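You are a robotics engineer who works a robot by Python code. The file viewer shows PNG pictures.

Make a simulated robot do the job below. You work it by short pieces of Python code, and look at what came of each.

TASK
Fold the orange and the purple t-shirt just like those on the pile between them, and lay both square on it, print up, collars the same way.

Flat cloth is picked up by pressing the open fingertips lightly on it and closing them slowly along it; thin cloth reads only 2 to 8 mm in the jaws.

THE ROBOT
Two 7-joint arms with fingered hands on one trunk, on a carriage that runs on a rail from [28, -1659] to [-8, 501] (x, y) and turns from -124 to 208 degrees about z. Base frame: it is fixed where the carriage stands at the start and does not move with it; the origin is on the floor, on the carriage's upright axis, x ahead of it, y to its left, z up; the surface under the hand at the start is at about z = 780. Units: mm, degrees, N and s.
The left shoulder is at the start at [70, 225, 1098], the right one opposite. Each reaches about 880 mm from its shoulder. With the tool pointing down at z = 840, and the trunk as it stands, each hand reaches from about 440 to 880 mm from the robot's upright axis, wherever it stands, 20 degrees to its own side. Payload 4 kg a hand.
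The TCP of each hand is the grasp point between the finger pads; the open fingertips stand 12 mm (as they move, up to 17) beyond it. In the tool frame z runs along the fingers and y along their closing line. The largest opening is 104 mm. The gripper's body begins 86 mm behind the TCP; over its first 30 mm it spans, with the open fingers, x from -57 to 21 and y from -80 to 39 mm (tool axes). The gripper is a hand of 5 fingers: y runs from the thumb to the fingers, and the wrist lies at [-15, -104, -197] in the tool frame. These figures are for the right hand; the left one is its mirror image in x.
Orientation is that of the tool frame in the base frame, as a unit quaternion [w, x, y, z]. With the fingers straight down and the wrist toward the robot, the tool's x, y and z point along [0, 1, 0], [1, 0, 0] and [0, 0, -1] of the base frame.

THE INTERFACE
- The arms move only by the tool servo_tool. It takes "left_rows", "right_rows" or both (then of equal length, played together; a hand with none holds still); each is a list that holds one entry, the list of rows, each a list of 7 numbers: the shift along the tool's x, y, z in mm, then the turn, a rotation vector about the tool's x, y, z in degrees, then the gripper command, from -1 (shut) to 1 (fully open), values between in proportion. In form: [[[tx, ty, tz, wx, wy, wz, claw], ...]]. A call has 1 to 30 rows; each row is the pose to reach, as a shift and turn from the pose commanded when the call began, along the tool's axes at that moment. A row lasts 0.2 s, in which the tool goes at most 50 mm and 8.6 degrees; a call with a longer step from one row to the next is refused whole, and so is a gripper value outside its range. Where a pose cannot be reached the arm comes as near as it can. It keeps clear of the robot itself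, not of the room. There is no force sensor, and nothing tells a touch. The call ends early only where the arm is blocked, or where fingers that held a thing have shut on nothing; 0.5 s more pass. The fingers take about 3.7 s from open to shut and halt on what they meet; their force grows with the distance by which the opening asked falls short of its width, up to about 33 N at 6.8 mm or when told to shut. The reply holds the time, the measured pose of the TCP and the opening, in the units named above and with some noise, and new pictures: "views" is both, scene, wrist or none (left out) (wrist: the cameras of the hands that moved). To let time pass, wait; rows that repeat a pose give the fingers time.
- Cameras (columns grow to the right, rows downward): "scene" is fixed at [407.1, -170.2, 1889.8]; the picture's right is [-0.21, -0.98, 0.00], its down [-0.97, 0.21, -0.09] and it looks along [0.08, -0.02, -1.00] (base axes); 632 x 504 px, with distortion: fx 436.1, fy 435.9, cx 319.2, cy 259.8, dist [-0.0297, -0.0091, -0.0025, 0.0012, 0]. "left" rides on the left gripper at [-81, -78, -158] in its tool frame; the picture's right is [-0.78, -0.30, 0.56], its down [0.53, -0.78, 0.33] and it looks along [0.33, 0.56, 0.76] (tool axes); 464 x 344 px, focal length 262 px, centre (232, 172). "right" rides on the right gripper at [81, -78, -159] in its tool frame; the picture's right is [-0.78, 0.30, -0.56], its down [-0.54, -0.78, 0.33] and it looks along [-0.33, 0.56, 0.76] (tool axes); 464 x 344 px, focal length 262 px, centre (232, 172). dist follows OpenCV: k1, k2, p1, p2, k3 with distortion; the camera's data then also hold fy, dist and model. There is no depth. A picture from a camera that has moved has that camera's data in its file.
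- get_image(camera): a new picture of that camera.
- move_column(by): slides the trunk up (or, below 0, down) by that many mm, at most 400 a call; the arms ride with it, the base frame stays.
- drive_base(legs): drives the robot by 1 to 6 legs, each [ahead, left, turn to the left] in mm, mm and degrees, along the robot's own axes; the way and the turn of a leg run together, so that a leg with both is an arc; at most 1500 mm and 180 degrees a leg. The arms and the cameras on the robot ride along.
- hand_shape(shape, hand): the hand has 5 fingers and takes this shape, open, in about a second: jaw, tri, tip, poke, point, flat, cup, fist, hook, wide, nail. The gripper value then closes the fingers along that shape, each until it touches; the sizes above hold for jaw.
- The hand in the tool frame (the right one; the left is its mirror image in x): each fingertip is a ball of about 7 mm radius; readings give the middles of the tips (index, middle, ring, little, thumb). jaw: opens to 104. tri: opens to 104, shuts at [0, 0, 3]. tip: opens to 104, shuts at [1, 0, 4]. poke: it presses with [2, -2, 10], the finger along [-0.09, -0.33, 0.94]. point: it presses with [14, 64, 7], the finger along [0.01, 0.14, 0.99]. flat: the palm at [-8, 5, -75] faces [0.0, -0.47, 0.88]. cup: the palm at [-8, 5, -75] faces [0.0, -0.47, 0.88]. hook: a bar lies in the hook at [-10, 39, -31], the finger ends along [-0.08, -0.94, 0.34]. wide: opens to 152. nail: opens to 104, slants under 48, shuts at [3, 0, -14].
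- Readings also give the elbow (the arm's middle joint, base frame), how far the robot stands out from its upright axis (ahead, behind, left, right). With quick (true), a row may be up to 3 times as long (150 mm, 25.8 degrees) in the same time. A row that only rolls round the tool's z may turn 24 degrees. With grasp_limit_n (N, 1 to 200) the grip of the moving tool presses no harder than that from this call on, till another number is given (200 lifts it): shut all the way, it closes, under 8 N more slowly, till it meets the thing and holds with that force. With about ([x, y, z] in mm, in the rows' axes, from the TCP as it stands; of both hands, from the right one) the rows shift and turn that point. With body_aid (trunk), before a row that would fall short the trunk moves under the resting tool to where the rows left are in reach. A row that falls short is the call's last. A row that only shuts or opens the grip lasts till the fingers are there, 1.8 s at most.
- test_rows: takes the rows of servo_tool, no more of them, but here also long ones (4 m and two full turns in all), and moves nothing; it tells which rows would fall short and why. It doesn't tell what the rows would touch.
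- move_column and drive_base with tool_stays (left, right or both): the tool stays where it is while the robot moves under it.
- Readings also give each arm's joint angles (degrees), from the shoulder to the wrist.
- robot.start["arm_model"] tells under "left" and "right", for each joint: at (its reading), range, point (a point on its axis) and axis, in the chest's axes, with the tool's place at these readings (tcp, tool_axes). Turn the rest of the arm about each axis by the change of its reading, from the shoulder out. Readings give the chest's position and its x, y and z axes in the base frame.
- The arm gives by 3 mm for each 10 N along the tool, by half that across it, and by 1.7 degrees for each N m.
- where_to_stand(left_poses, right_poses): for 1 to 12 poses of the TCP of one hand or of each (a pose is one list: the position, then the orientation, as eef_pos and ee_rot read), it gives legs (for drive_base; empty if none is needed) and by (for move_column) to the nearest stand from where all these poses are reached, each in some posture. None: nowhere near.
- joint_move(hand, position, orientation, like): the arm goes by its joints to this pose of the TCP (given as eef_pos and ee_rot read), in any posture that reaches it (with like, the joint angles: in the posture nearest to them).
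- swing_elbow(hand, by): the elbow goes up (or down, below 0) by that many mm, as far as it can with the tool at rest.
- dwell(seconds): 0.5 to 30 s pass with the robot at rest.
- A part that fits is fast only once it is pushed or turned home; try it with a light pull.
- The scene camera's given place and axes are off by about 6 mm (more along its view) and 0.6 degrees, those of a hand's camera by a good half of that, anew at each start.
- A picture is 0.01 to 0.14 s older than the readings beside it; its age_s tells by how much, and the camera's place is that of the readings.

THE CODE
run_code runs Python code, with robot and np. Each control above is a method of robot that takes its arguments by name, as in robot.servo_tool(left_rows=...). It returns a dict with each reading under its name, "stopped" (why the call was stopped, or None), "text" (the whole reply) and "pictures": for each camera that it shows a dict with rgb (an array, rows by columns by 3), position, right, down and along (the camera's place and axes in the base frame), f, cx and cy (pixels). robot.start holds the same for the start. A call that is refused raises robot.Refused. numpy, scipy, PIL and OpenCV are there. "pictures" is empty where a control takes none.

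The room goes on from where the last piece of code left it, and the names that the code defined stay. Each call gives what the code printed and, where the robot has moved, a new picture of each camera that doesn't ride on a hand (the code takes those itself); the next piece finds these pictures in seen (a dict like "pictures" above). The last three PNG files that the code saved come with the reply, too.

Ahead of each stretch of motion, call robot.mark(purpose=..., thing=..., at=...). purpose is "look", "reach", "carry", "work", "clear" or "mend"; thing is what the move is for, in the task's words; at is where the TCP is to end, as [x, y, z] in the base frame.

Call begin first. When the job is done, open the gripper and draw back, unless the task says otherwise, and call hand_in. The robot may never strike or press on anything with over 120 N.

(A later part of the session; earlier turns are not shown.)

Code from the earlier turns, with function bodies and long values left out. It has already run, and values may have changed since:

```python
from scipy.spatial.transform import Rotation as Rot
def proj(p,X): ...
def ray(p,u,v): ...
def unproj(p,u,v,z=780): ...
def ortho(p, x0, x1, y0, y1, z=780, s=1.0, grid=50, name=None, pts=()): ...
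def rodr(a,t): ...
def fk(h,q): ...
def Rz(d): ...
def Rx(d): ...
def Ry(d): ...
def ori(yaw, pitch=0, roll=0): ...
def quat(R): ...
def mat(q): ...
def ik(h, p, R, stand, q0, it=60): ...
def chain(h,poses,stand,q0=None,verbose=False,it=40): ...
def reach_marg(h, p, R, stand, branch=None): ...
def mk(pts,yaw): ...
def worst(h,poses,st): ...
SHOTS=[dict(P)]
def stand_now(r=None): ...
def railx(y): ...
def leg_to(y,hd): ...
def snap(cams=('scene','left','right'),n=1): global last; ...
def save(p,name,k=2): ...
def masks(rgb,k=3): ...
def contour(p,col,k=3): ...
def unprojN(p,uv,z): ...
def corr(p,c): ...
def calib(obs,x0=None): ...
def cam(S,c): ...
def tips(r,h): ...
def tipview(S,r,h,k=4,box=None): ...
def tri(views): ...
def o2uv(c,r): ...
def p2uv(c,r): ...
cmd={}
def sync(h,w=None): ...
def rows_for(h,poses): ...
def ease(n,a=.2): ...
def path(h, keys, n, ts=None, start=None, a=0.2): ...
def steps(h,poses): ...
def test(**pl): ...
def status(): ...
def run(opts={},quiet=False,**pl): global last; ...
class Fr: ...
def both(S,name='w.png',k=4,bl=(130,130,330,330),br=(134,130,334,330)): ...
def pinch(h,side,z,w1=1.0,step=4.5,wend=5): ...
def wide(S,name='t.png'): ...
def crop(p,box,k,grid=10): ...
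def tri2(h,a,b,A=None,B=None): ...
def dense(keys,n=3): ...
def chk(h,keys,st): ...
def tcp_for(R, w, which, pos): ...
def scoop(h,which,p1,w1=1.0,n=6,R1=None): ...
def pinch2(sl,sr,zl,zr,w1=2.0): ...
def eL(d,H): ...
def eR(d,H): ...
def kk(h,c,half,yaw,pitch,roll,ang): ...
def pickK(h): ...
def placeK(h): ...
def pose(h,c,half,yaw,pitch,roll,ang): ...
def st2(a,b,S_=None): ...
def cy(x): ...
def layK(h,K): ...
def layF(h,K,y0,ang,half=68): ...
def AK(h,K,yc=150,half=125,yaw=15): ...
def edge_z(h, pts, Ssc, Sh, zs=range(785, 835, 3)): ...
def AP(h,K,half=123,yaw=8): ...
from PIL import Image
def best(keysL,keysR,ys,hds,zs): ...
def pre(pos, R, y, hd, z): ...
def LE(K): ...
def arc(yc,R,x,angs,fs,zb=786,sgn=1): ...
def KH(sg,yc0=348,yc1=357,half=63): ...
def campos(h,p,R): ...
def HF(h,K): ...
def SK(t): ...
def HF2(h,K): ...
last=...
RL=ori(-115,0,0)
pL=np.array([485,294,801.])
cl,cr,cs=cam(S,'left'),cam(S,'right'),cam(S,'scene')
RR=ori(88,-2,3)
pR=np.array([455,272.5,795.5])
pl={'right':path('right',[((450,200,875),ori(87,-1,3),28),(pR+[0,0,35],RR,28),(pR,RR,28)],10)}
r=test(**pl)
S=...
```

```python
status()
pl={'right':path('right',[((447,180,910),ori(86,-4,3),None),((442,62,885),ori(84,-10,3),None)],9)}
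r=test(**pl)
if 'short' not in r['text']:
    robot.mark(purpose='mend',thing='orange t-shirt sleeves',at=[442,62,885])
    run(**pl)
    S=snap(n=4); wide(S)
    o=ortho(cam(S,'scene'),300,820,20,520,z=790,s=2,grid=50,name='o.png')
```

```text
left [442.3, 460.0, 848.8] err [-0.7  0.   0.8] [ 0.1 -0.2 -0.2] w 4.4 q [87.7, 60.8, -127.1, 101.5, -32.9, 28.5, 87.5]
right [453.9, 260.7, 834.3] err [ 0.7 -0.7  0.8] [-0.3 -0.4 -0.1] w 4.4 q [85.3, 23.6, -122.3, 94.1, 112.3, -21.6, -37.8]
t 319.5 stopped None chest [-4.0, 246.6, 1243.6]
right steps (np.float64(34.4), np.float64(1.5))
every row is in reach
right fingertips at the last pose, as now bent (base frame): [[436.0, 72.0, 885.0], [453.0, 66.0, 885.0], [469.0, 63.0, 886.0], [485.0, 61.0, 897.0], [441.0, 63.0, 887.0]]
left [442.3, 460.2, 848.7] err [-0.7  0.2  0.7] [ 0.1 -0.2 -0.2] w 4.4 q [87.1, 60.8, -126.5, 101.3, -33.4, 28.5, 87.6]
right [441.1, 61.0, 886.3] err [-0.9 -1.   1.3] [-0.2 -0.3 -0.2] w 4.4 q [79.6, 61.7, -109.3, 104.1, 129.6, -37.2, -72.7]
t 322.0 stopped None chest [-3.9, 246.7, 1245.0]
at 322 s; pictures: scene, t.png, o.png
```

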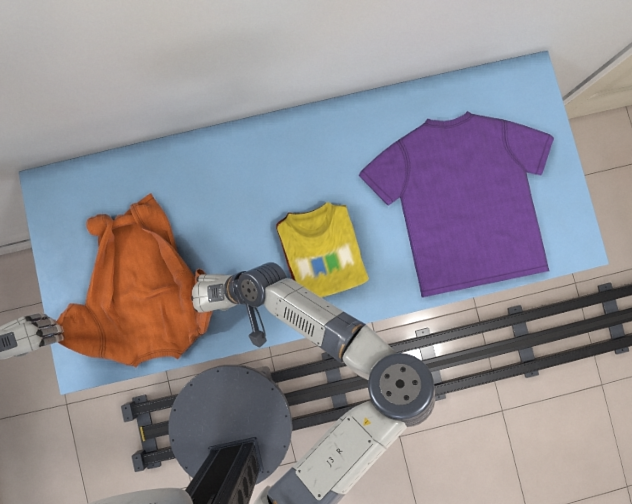

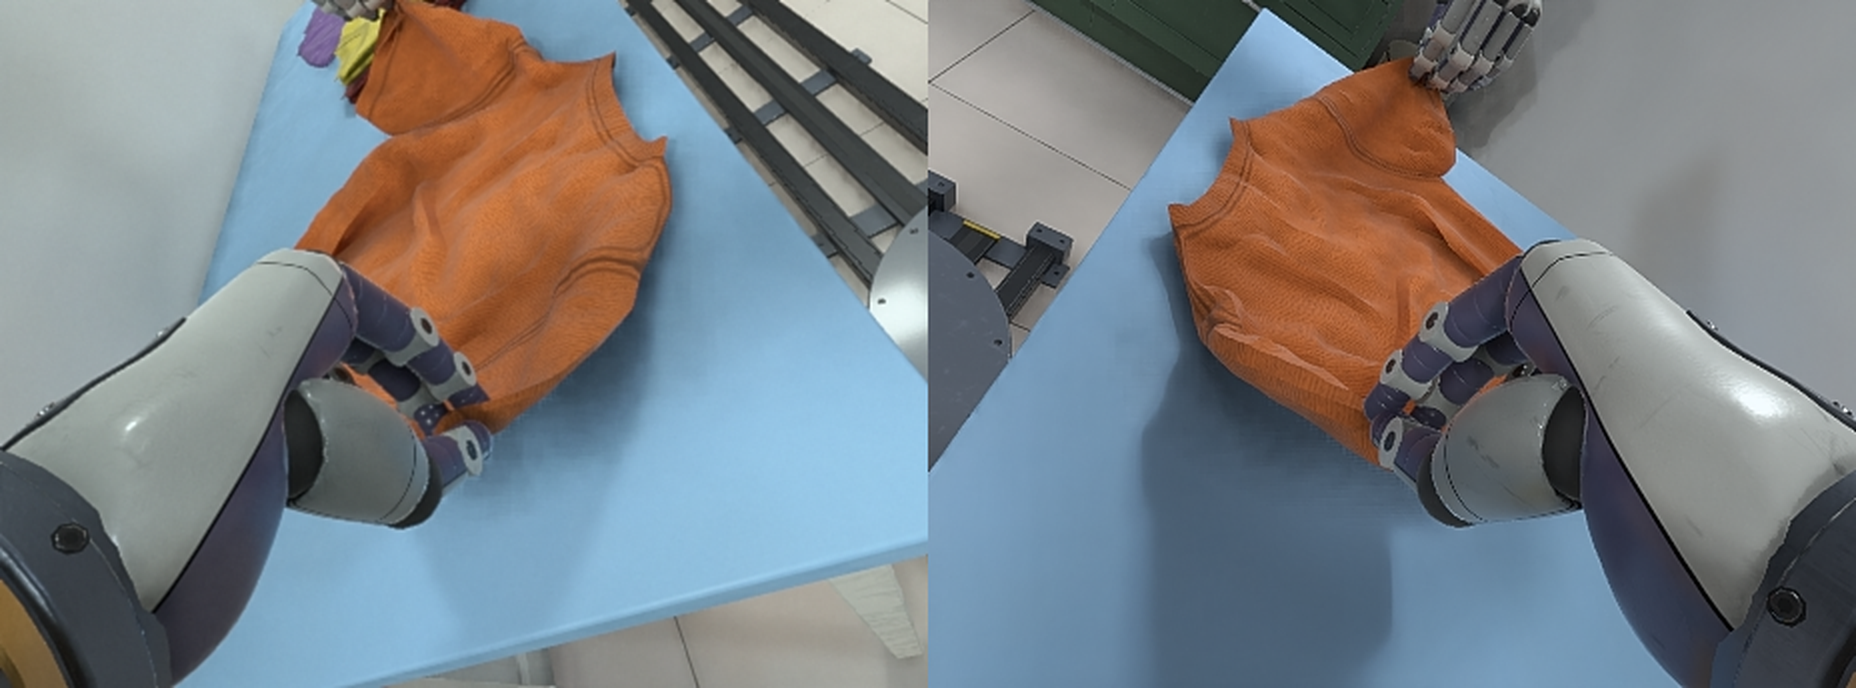

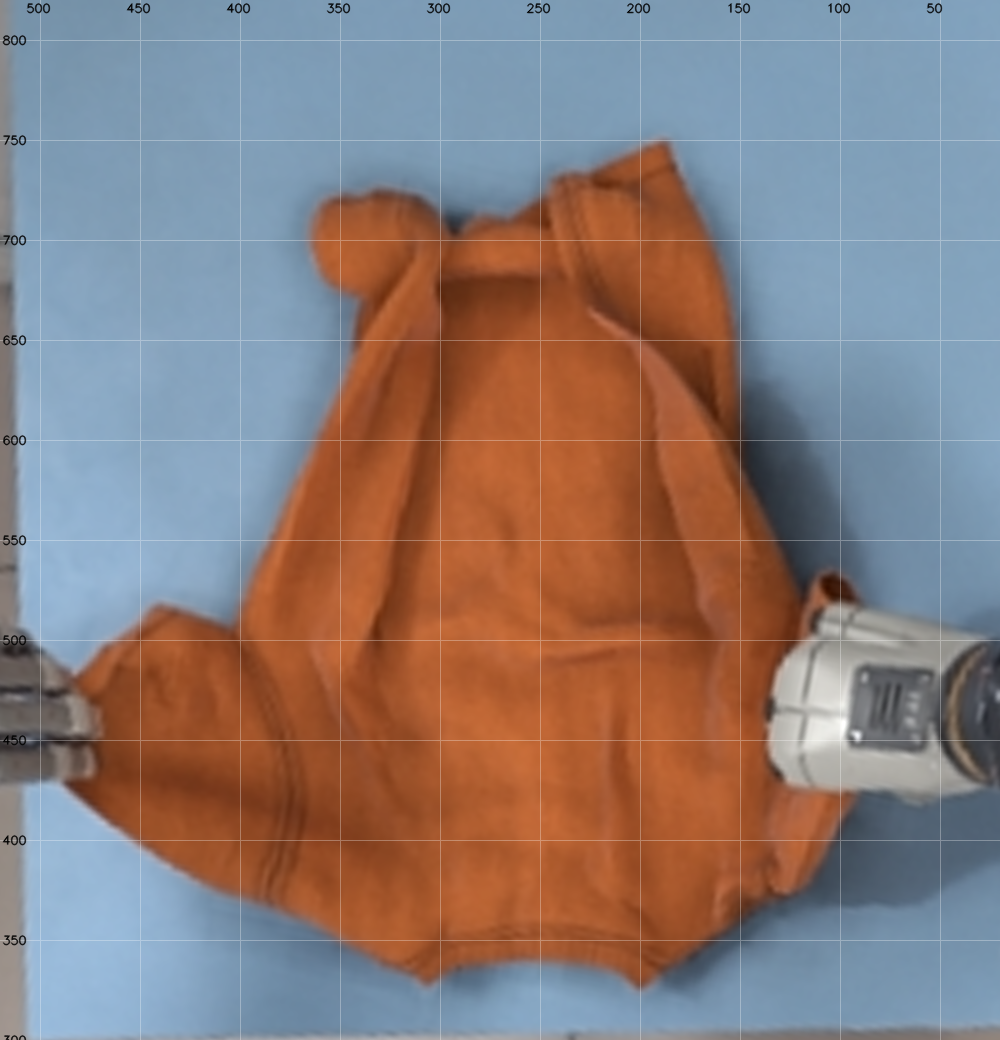

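```python
robot.mark(purpose='mend',thing='orange t-shirt sleeves',at=[441,293,815])
pl={'right':path('right',[((440,28,862),None,None)],3),'left':path('left',[((441,468,845),None,None)],3)}
run(**pl,quiet=True)
S=snap(('scene',),n=3); o=ortho(cam(S,'scene'),300,820,20,520,z=790,s=2,grid=50,name='a.png')
pl={'right':path('right',[((441,95,900),ori(85,-4,3),None),((441,168,915),ori(86,2,3),None),((441,240,875),ori(87,10,3),None),((441,292,815),ori(88,20,3),None)],13)}
r=test(**pl)
if 'short' not in r['text']:
    run(**pl)
    S=snap(n=4); wide(S)
    o=ortho(cam(S,'scene'),300,820,20,520,z=790,s=2,grid=50,name='o.png')
```

```text
right steps (np.float64(30.2), np.float64(3.3))
every row is in reach
right fingertips at the last pose, as now bent (base frame): [[436.0, 299.0, 810.0], [452.0, 295.0, 812.0], [468.0, 294.0, 813.0], [485.0, 299.0, 823.0], [441.0, 293.0, 816.0]]
left [440.4, 467.8, 846.1] err [-0.6 -0.2  1.1] [ 0.1 -0.2 -0.2] w 4.4 q [86.2, 61.7, -126.1, 100.7, -32.9, 29.4, 86.1]
right [440.9, 291.9, 815.1] err [-0.1 -0.1  0.1] [-0.  -0.3 -0.1] w 4.2 q [83.5, 8.0, -119.1, 86.1, 90.7, -43.2, -9.1]
t 326.4 stopped None chest [-4.0, 246.3, 1246.1]
at 327 s; pictures: scene, a.png, t.png, o.png
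```

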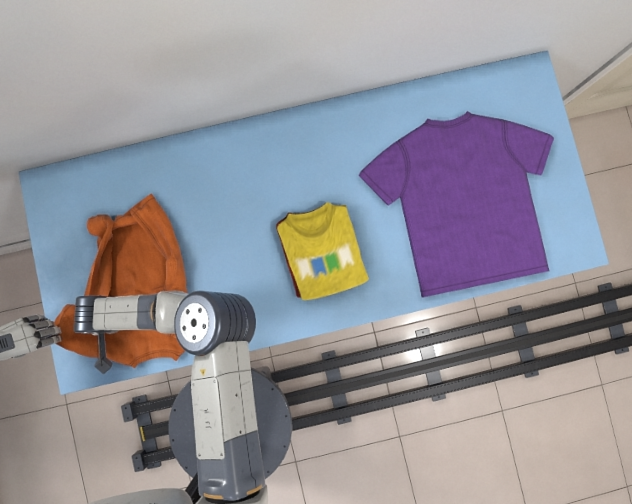

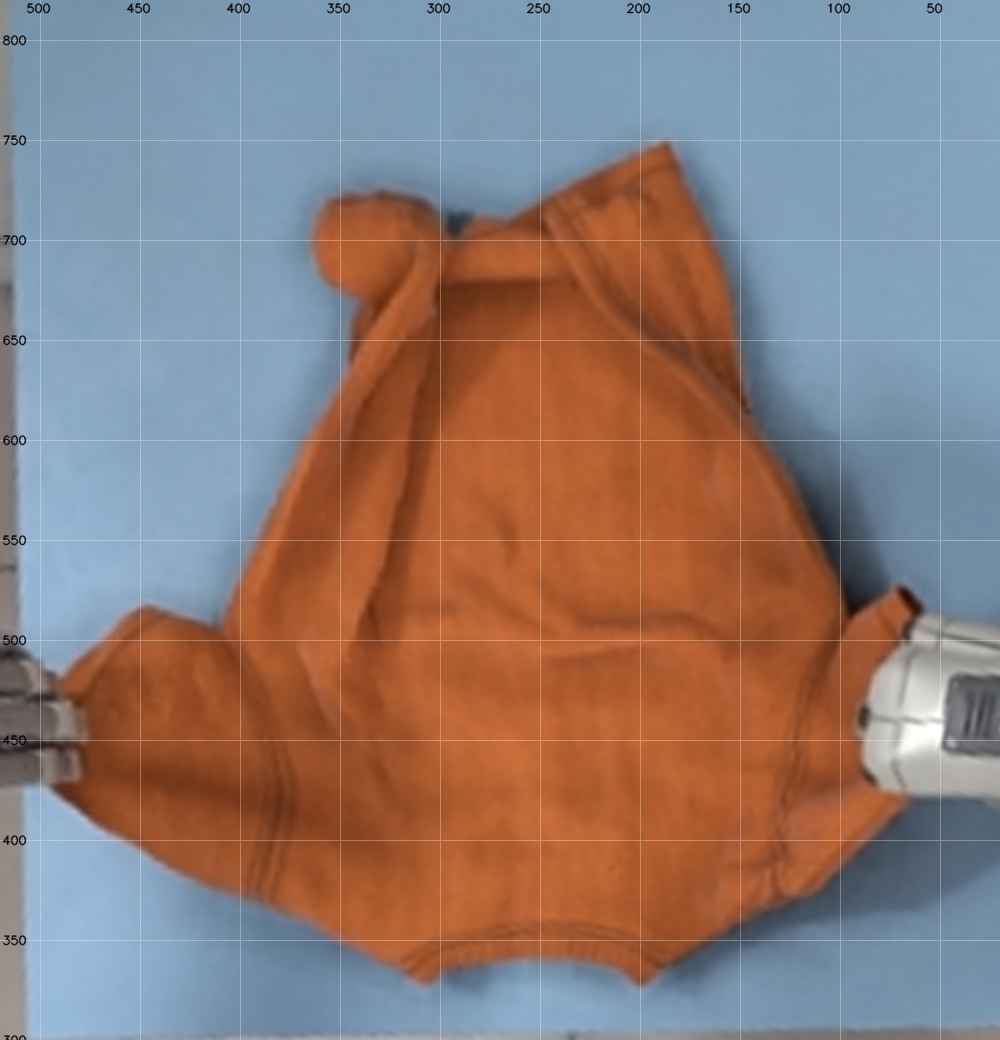

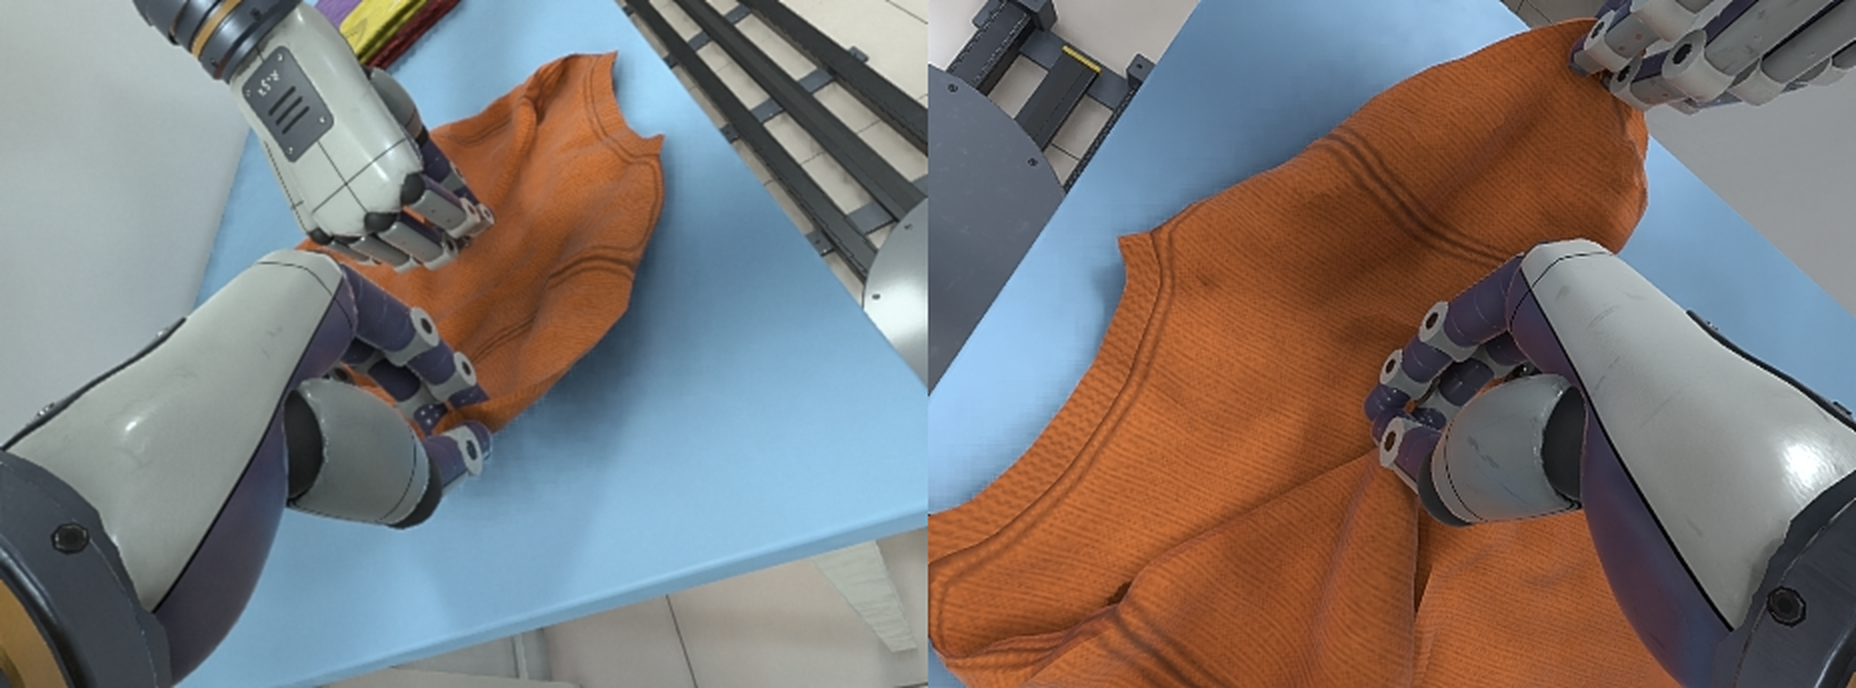

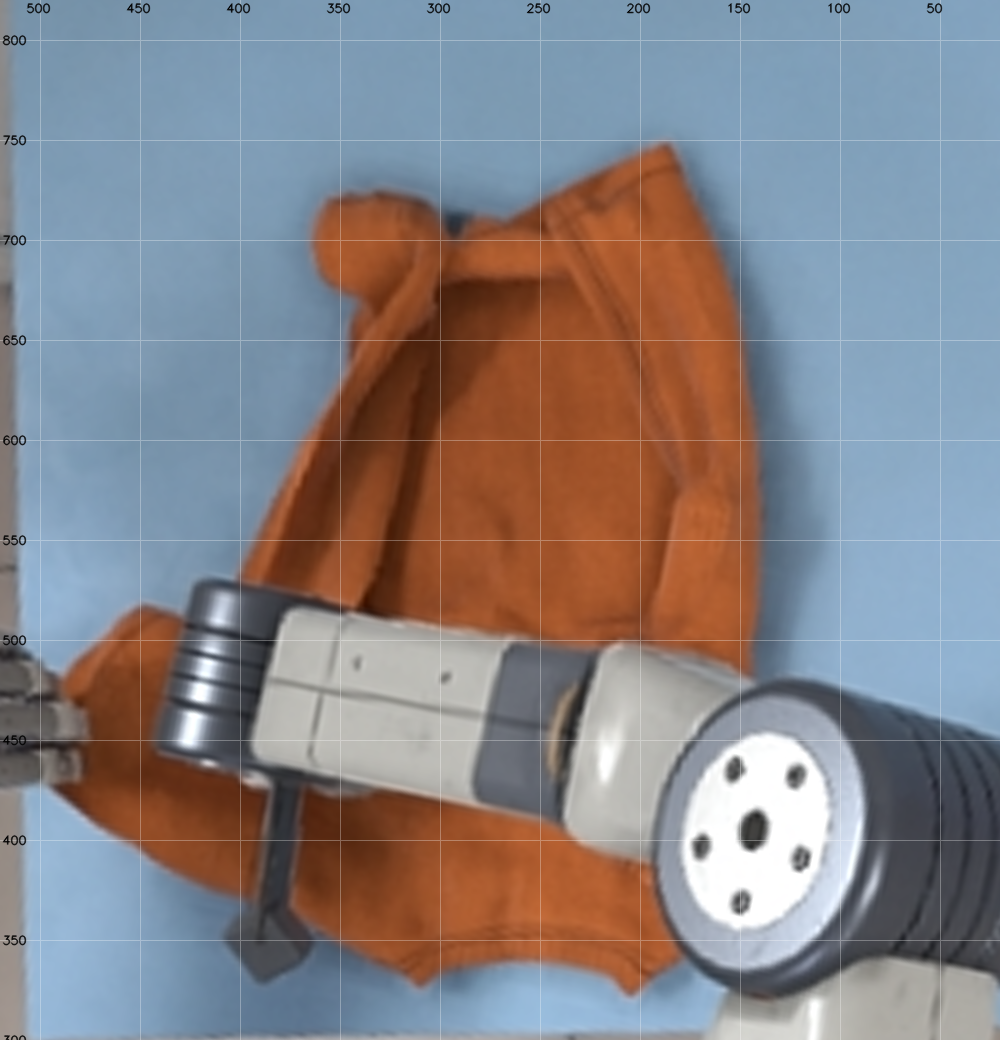

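```python
S=snap(n=6)
cl,cr,cs=cam(S,'left'),cam(S,'right'),cam(S,'scene')
Image.fromarray(crop(S['left'],(200,15,340,135),7)).save('a.png')
Image.fromarray(crop(S['right'],(0,200,280,344),4.5)).save('b.png')
for p in [(282,28),(270,37),(250,50),(220,65),(307,27)]:
    print(p,[np.round(unproj(cl,p[0],p[1],z)[:2]).tolist() for z in (785,795,805,815)])
for p in [(4,325),(10,335),(97,297),(95,310),(220,228)]:
    print(p,[np.round(unproj(cr,p[0],p[1],z)[:2]).tolist() for z in (785,795,805,815)])
```

```text
(282, 28) [[355.0, 152.0], [354.0, 172.0], [353.0, 192.0], [352.0, 212.0]]
(270, 37) [[376.0, 152.0], [374.0, 172.0], [372.0, 192.0], [371.0, 212.0]]
(250, 50) [[413.0, 146.0], [409.0, 166.0], [406.0, 187.0], [402.0, 207.0]]
(220, 65) [[474.0, 122.0], [467.0, 143.0], [461.0, 165.0], [454.0, 186.0]]
(307, 27) [[325.0, 194.0], [326.0, 212.0], [327.0, 230.0], [327.0, 248.0]]
(4, 325) [[345.0, 169.0], [346.0, 174.0], [347.0, 179.0], [348.0, 184.0]]
(10, 335) [[351.0, 165.0], [352.0, 170.0], [352.0, 175.0], [353.0, 180.0]]
(97, 297) [[387.0, 201.0], [385.0, 204.0], [384.0, 208.0], [383.0, 211.0]]
(95, 310) [[390.0, 193.0], [388.0, 196.0], [387.0, 200.0], [386.0, 204.0]]
(220, 228) [[448.0, 281.0], [444.0, 280.0], [440.0, 280.0], [436.0, 279.0]]
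at 327 s; pictures: a.png, b.png
```

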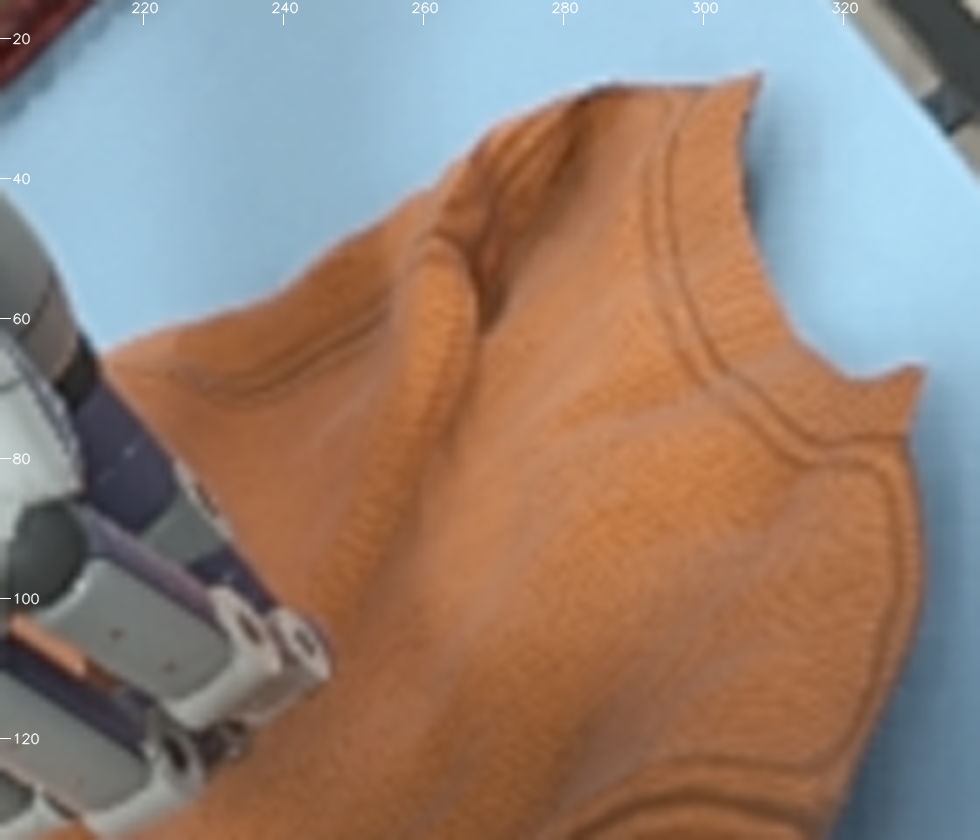

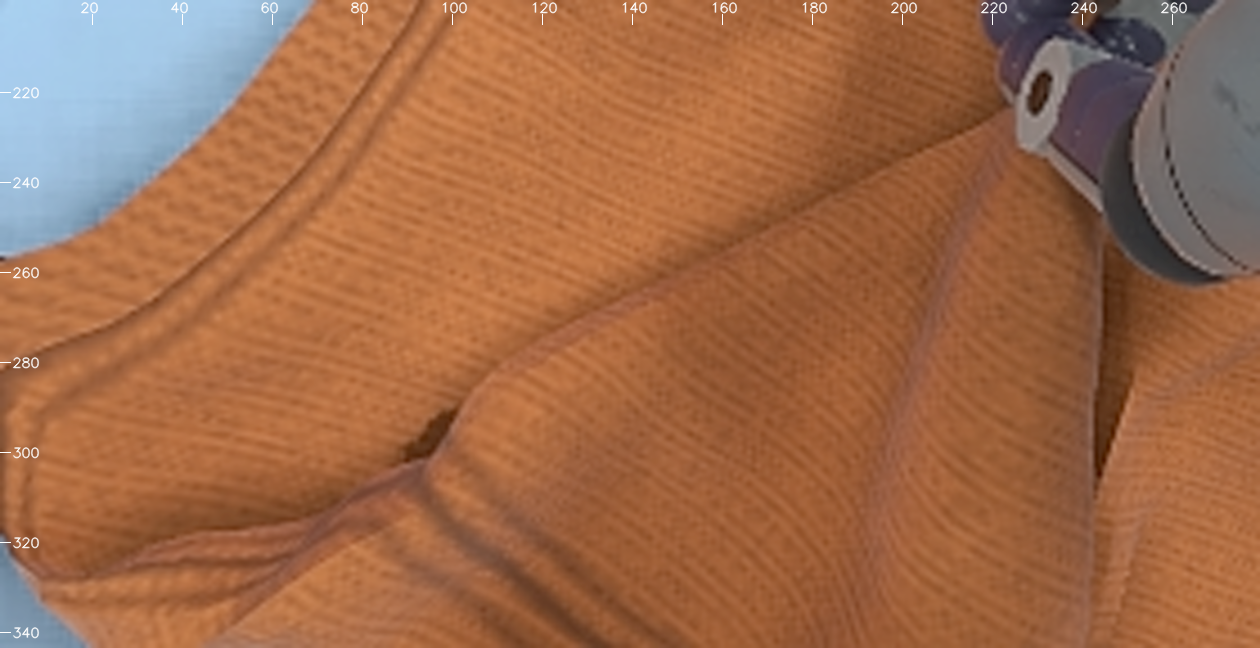

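```python
robot.mark(purpose='mend',thing='orange t-shirt sleeves',at=[421,305,812])
run(right=path('right',[((429,298,826),None,None),((421,305,813),None,None)],4),quiet=True)
p,R,w=cmd['right']
robot.mark(purpose='clear',thing='orange t-shirt',at=[560,0,900])
pl={'right':path('right',[(p+[0,9,1],R,20),(p+[0,13,20],R,32),(p+[10,-20,70],ori(80,10,3),32),((500,120,905),ori(50,3,3),32),((560,0,900),ori(30,0,3),32)],15,ts=[.14,.28,.45,.75,1])}
r=test(**pl)
if 'short' not in r['text']:
    run(**pl)
    S=snap(n=4); wide(S)
    o=ortho(cam(S,'scene'),300,820,20,520,z=790,s=2,grid=50,name='o.png')
```

```text
right steps (np.float64(54.0), np.float64(8.0))
every row is in reach
right fingertips at the last pose, as now bent (base frame): [[564.0, 9.0, 899.0], [568.0, -8.0, 899.0], [576.0, -22.0, 901.0], [586.0, -35.0, 912.0], [560.0, 1.0, 903.0]]
Traceback (most recent call last):
  File "code134", line 8, in <module>
    run(**pl)
    ~~~^^^^^^
  File "code11", line 40, in run
    last=robot.servo_tool(**{h+'_rows':[rows_for(h,pl[h])] for h in pl},**opts)
Refused: row 9 steps farther than a row can; nothing moved
at 328 s; pictures: scene
```

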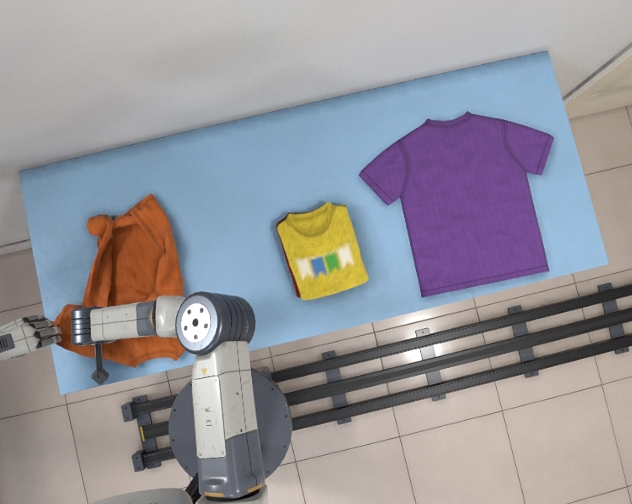

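```python
def okrows(pl):
    for h in pl:
        P=[cmd[h]]+list(pl[h])
        for a,b in zip(P[:-1],P[1:]):
            if np.linalg.norm(np.array(a[0])-np.array(b[0]))>49 or np.degrees(Rot.from_matrix(a[1].T@b[1]).magnitude())>8.4: return False
    return True
def go(pl,**k):
    r=robot.test_rows(**{h+'_rows':[rows_for(h,pl[h])] for h in pl})
    if 'short' in r['text'] or not okrows(pl):
        print('NOT RUN',okrows(pl),r['text'][:600]); return False
    run(**pl,**k); return not last['stopped']
pl={'right':path('right',[(p+[0,9,1],R,20),(p+[0,13,20],R,32),(p+[10,-20,70],ori(80,10,3),32),((520,130,905),ori(50,3,3),32),((620,20,900),ori(30,0,3),32)],19,ts=[.12,.24,.40,.73,1])}
if go(pl):
    S=snap(n=4); wide(S)
    o=ortho(cam(S,'scene'),300,820,20,520,z=790,s=2,grid=50,name='o.png')
```

```text
left [440.4, 468.0, 846.2] err [-0.6  0.   1.2] [ 0.1 -0.2 -0.2] w 4.4 q [86.3, 61.7, -126.1, 100.7, -33.0, 29.4, 86.2]
right [619.3, 18.8, 901.8] err [-0.7 -1.2  1.8] [ 0.1 -0.3 -0.2] w 32.6 q [86.9, 49.3, -111.3, 87.9, 81.9, -29.3, 15.2]
t 332.4 stopped None chest [-4.0, 246.5, 1246.1]
at 332 s; pictures: scene, t.png, o.png
```

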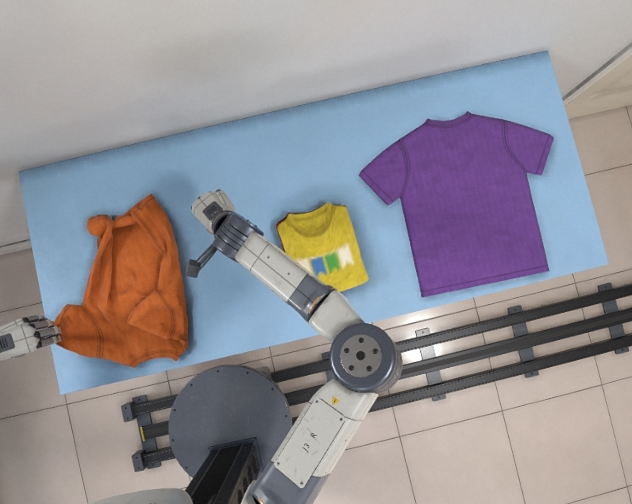

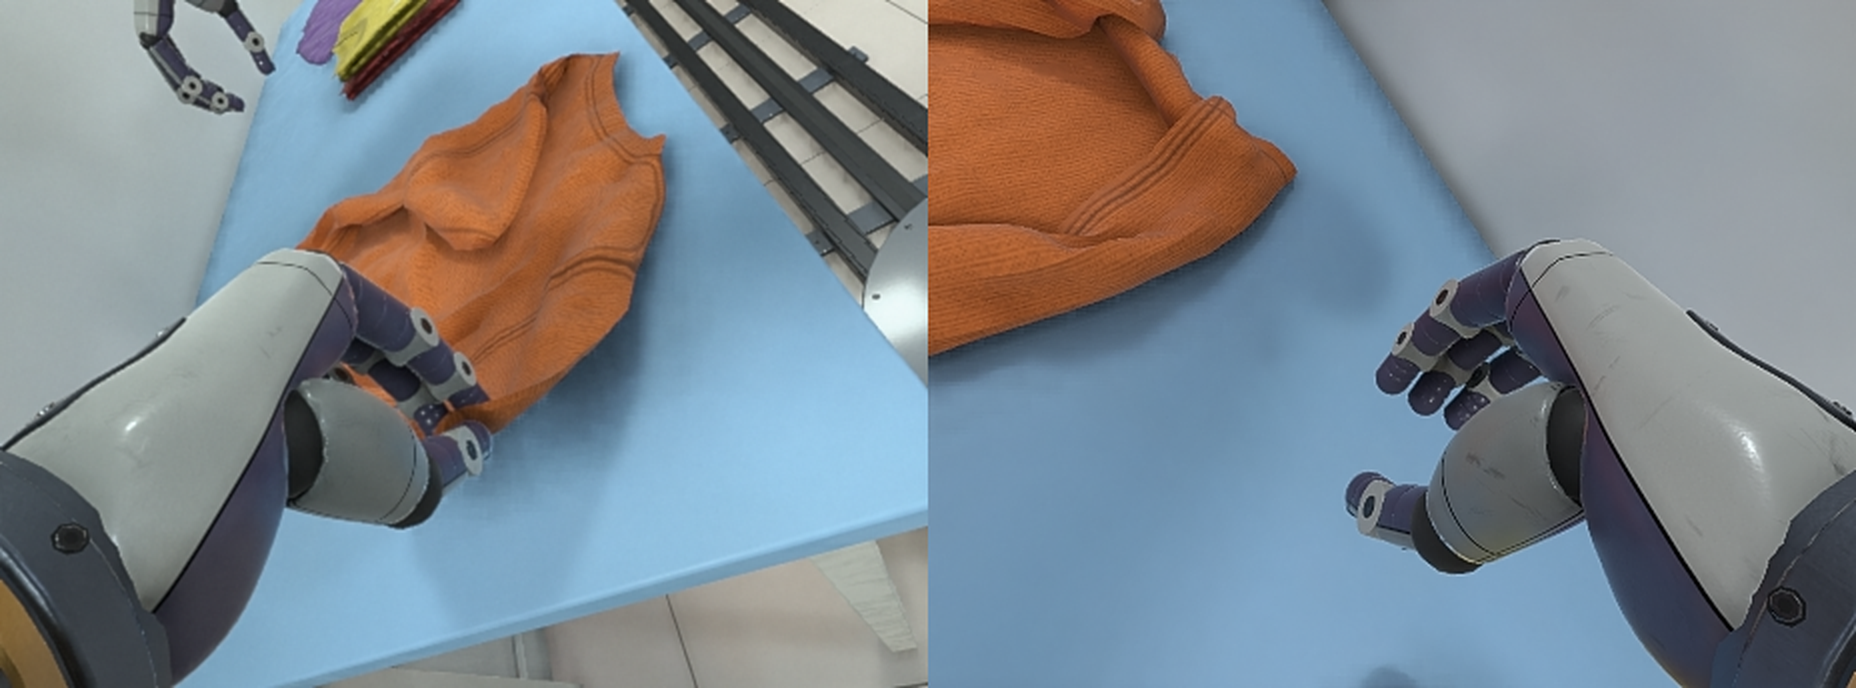

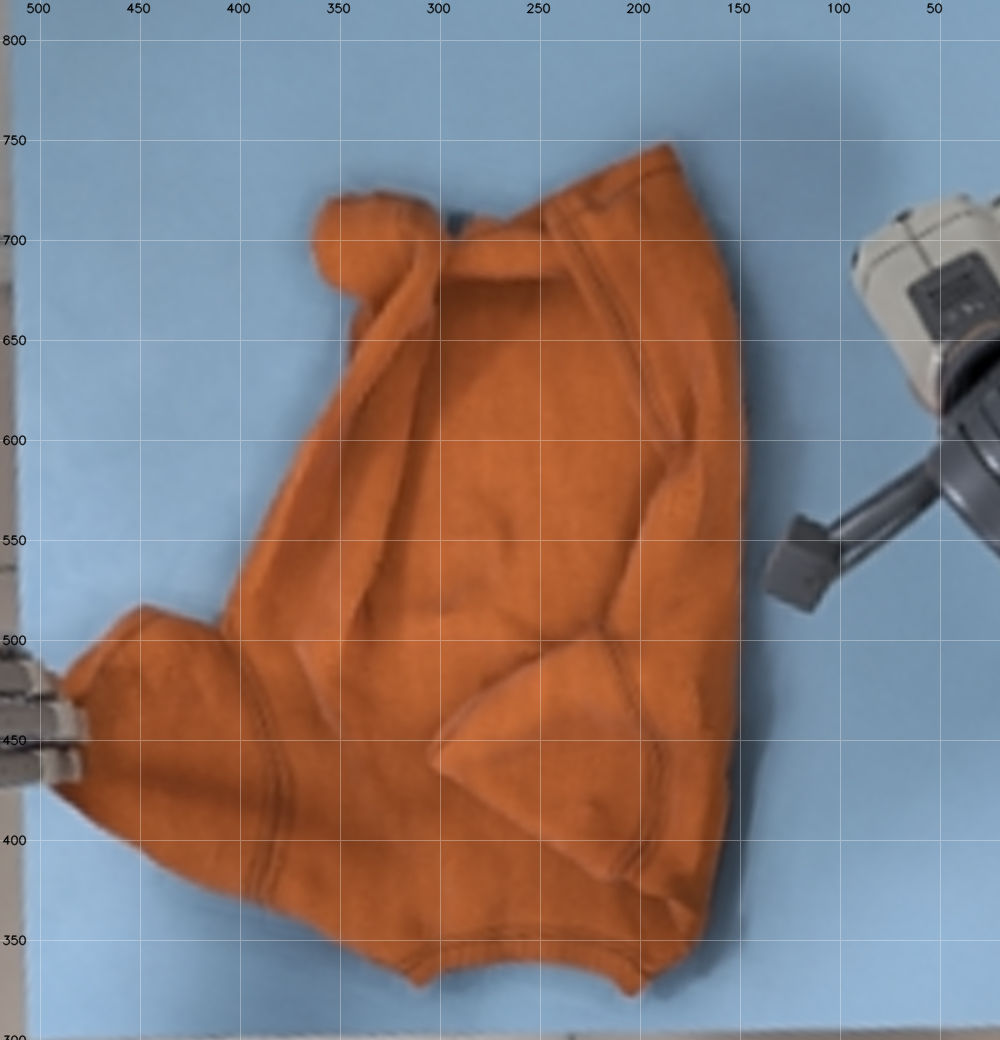

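```python
kL=[((441,468,845),(-82,-10,0)),((435,340,920),(-82,0,0)),((425,205,815),(-82,18,0))]
kR=[((705,305,795),(82,-2,0)),((740,370,870),(82,5,-3)),((760,405,805),(82,10,-3)),((755,335,850),(82,0,-3)),((755,265,810),(82,-18,-3))]
res=best(kL,kR,(120,170,220,270),(18,25,32),(1100,1150,1200))
for r_ in res[:8]: print(r_)
```

```text
(7, 7, 27, 270, 25, 1100)
(7, 7, 18, 270, 25, 1150)
(6, 6, 32, 220, 32, 1100)
(6, 6, 25, 220, 32, 1150)
(5, 6, 5, 220, 32, 1200)
(-2, 14, -2, 170, 32, 1100)
(-6, 15, -6, 220, 25, 1100)
(-6, 7, -6, 270, 25, 1200)
at 332 s; pictures: none, as the robot has not moved
```

```python
for st in [(0,235,29,1130),(0,245,26,1130),(0,225,29,1120)]:
    print(st,chk('left',kL,st),chk('right',kR,st),[chk('left',[k],st) for k in kL],[chk('right',[k],st) for k in kR])
robot.mark(purpose='mend',thing='orange t-shirt hem corner',at=[700,305,865])
keep=cmd['left']
last=robot.move_column(by=float(1125-stand_now()[3]),tool_stays='both'); print(last['stopped'])
last=robot.drive_base(legs=[leg_to(235,28)],tool_stays='left'); print(stand_now(),last['stopped'])
sync('left',1.0); sync('right',32); status()
pl={'right':path('right',[((712,290,862),ori(82,-2,0),28)],6)}
if go(pl):
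    S=snap(n=6); wide(S)
    cl,cr,cs=cam(S,'left'),cam(S,'right'),cam(S,'scene')
```

```text
(0, 235, 29, 1130) 8 24 [32, 31, 8] [43, 37, 24, 40, 46]
(0, 245, 26, 1130) 10 14 [32, 34, 10] [42, 37, 14, 40, 46]
(0, 225, 29, 1120) 9 22 [31, 32, 9] [42, 36, 22, 39, 46]
None
(-4.3, 235.7, np.float64(28.553760164429494), 1123.7) None
left [437.6, 472.9, 845.9] err [0. 0. 0.] [0. 0. 0.] w 4.4 q [95.4, 26.0, -115.9, 85.5, -30.8, 47.6, 96.9]
right [651.6, 335.0, 902.9] err [0. 0. 0.] [0. 0. 0.] w 32.6 q [99.3, 53.0, -107.3, 93.6, 89.9, -42.7, 13.1]
t 339.9 stopped None chest [-4.3, 235.7, 1123.7]
left [438.1, 473.3, 845.7] err [ 0.5  0.4 -0.2] [0. 0. 0.] w 4.4 q [95.4, 26.1, -115.9, 85.5, -30.8, 47.6, 96.9]
right [712.1, 290.8, 861.4] err [ 0.1  0.8 -0.6] [0.3 0.1 0.1] w 28.8 q [85.0, 51.7, -94.2, 70.8, 117.3, -50.7, -45.9]
t 341.5 stopped None chest [-3.7, 235.9, 1123.7]
at 342 s; pictures: scene, t.png
```

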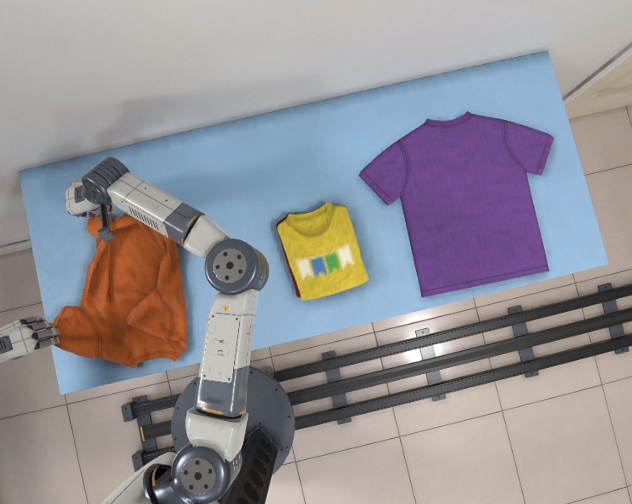

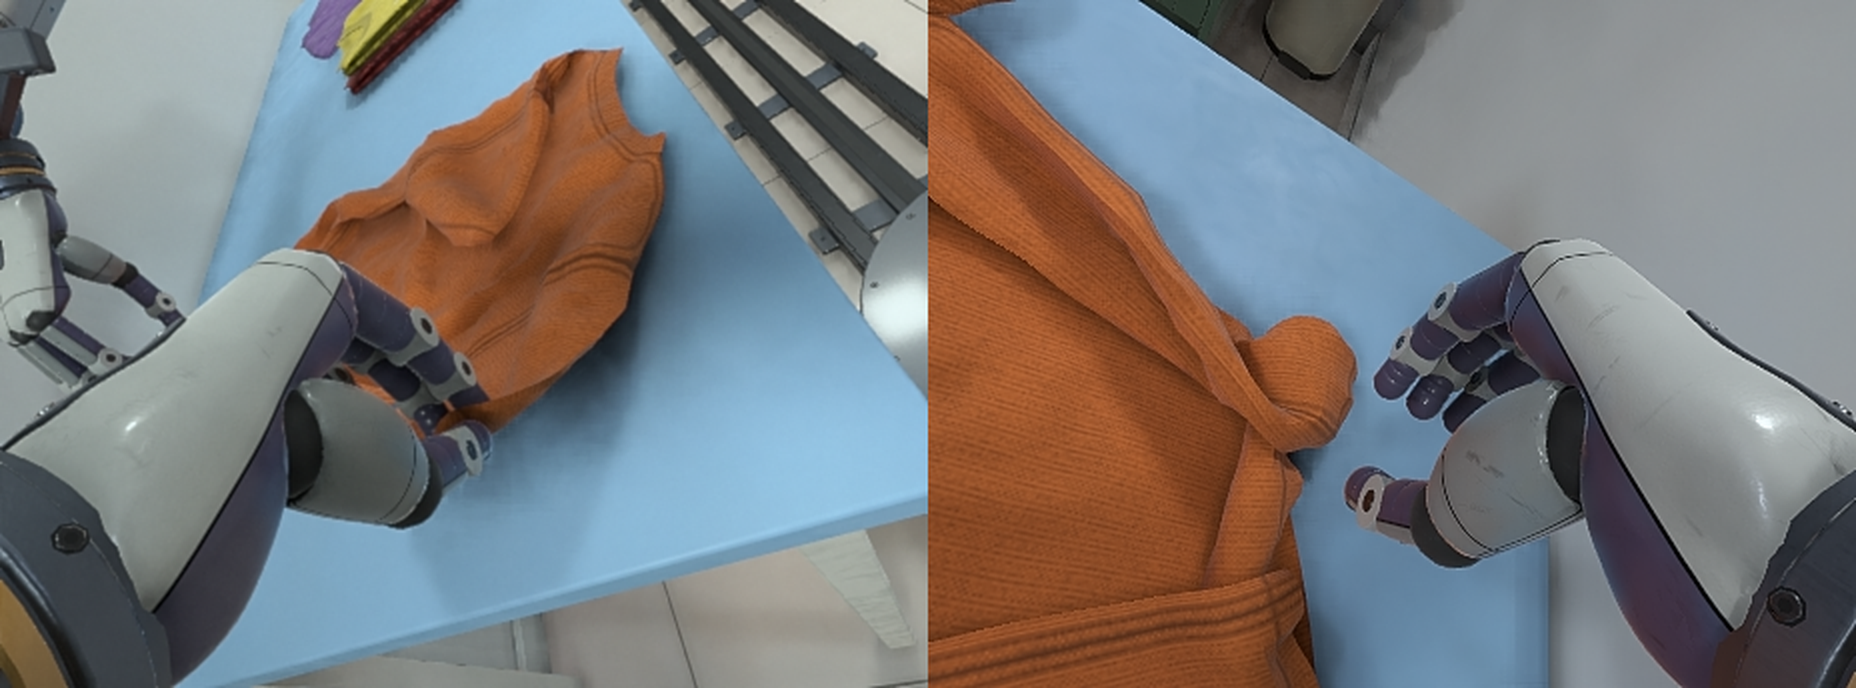

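```python
Image.fromarray(crop(S['right'],(100,130,240,300),6)).save('a.png')
Sp=[s for s in SHOTS if 'scene' in s][-2]; csp=cam(Sp,'scene')
Image.fromarray(crop(Sp['scene'],(75,185,175,275),10,grid=5)).save('b.png')
```

```text
at 342 s; pictures: a.png, b.png
```

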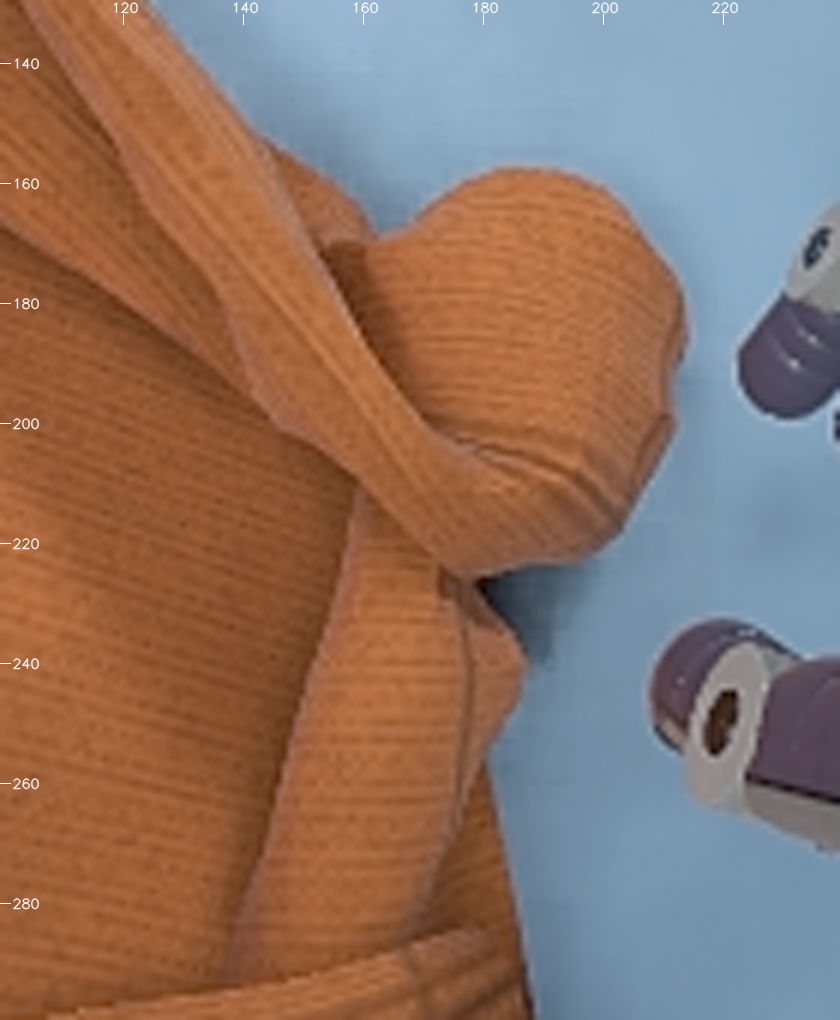

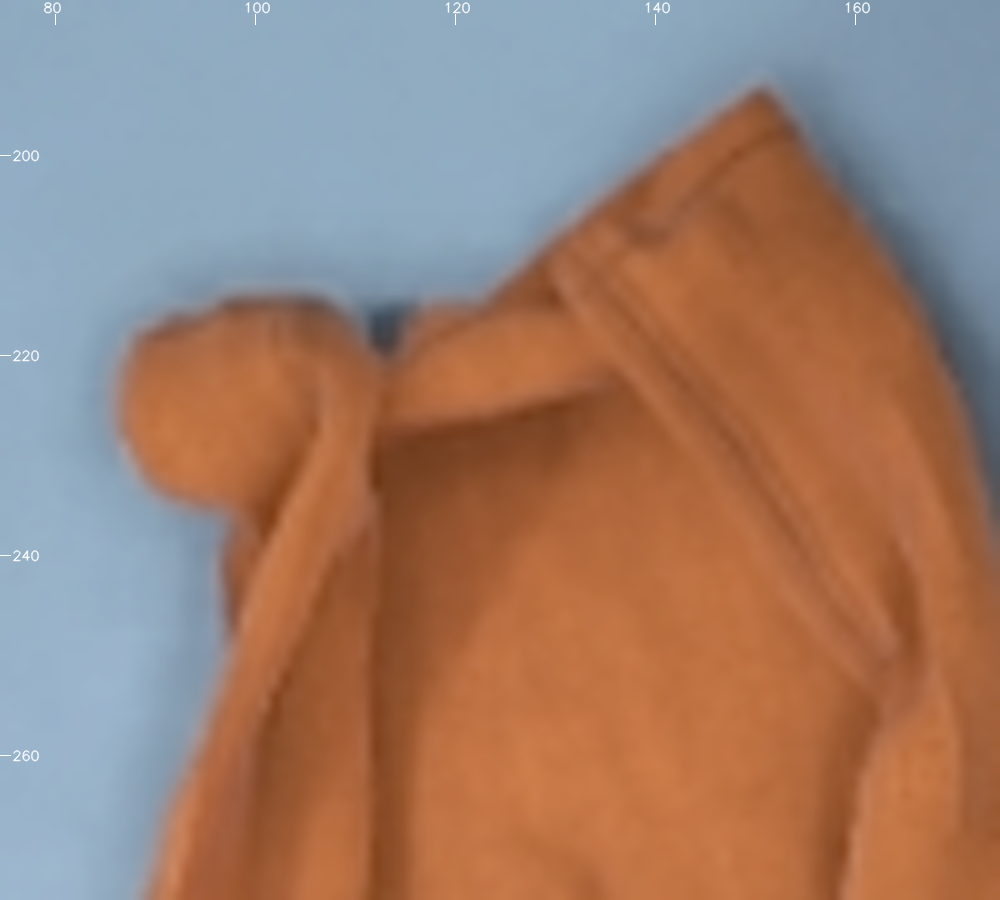

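```python
for nm,a,b in [('seam end',(201,214),(103.5,216)),('seam',(186,205),(104.5,221)),('knob left',(190,158),(86.5,226)),('knob far-left',(213,183),(90,217.5)),('near',(178,225),(112,221)),('hem bump',(187,240),(117,215.5))]:
    p=tri([(cr,a),(csp,b)]); print(nm,np.round(p,1),np.round(np.linalg.norm(proj(cr,p)[0]-a),1))
```

```text
seam end [713.2 309.1 802. ] 1.2
seam [712.2 329.8 758.2] 0.1
knob left [693.6 361.1 797.1] 5.4
knob far-left [717.  343.9 803.3] 0.4
near [697.4 293.5 794.9] 1.3
hem bump [713.5 285.7 781.6] 1.0
at 342 s; pictures: none, as the robot has not moved
```

```python
RR=ori(84,-1,2); pR=np.array([706,309,798.])
robot.mark(purpose='mend',thing='orange t-shirt hem corner',at=[706,309,798])
if go({'right':path('right',[(pR+[0,0,30],RR,28),(pR,RR,28)],5)}):
    S=snap(('right',),n=1); Image.fromarray(S['right']['rgb']).resize((928,688)).save('a.png')
    a=pinch('right',0,798,1.0); run(right=a+[a[-1]],quiet=True)
    go({'right':path('right',[((722,325,840),ori(84,2,0),None),((738,365,862),ori(83,5,-2),None)],6)})
    S=snap(n=3); wide(S)
    o=ortho(cam(S,'scene'),300,820,20,520,z=790,s=2,grid=50,name='o.png')
```

```text
left [438.0, 473.2, 845.6] err [ 0.4  0.3 -0.3] [0. 0. 0.] w 4.4 q [95.3, 26.0, -115.9, 85.4, -30.8, 47.6, 96.8]
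right [705.9, 309.5, 797.7] err [-0.1  0.5 -0.3] [ 0.3  0.2 -0.2] w 28.8 q [78.9, 46.0, -94.7, 63.9, 120.3, -48.6, -51.7]
t 342.9 stopped None chest [-3.8, 235.9, 1124.2]
left [438.0, 473.2, 845.7] err [ 0.4  0.3 -0.2] [0. 0. 0.] w 4.4 q [95.4, 26.0, -115.9, 85.5, -30.8, 47.6, 96.9]
right [738.3, 364.8, 862.0] err [ 0.3 -0.2 -0. ] [-0.1 -0.   0.3] w 7.0 q [88.5, 33.9, -98.8, 52.6, 115.4, -55.8, -44.6]
t 347.3 stopped None chest [-3.8, 235.8, 1123.6]
at 348 s; pictures: scene, a.png, t.png, o.png
```

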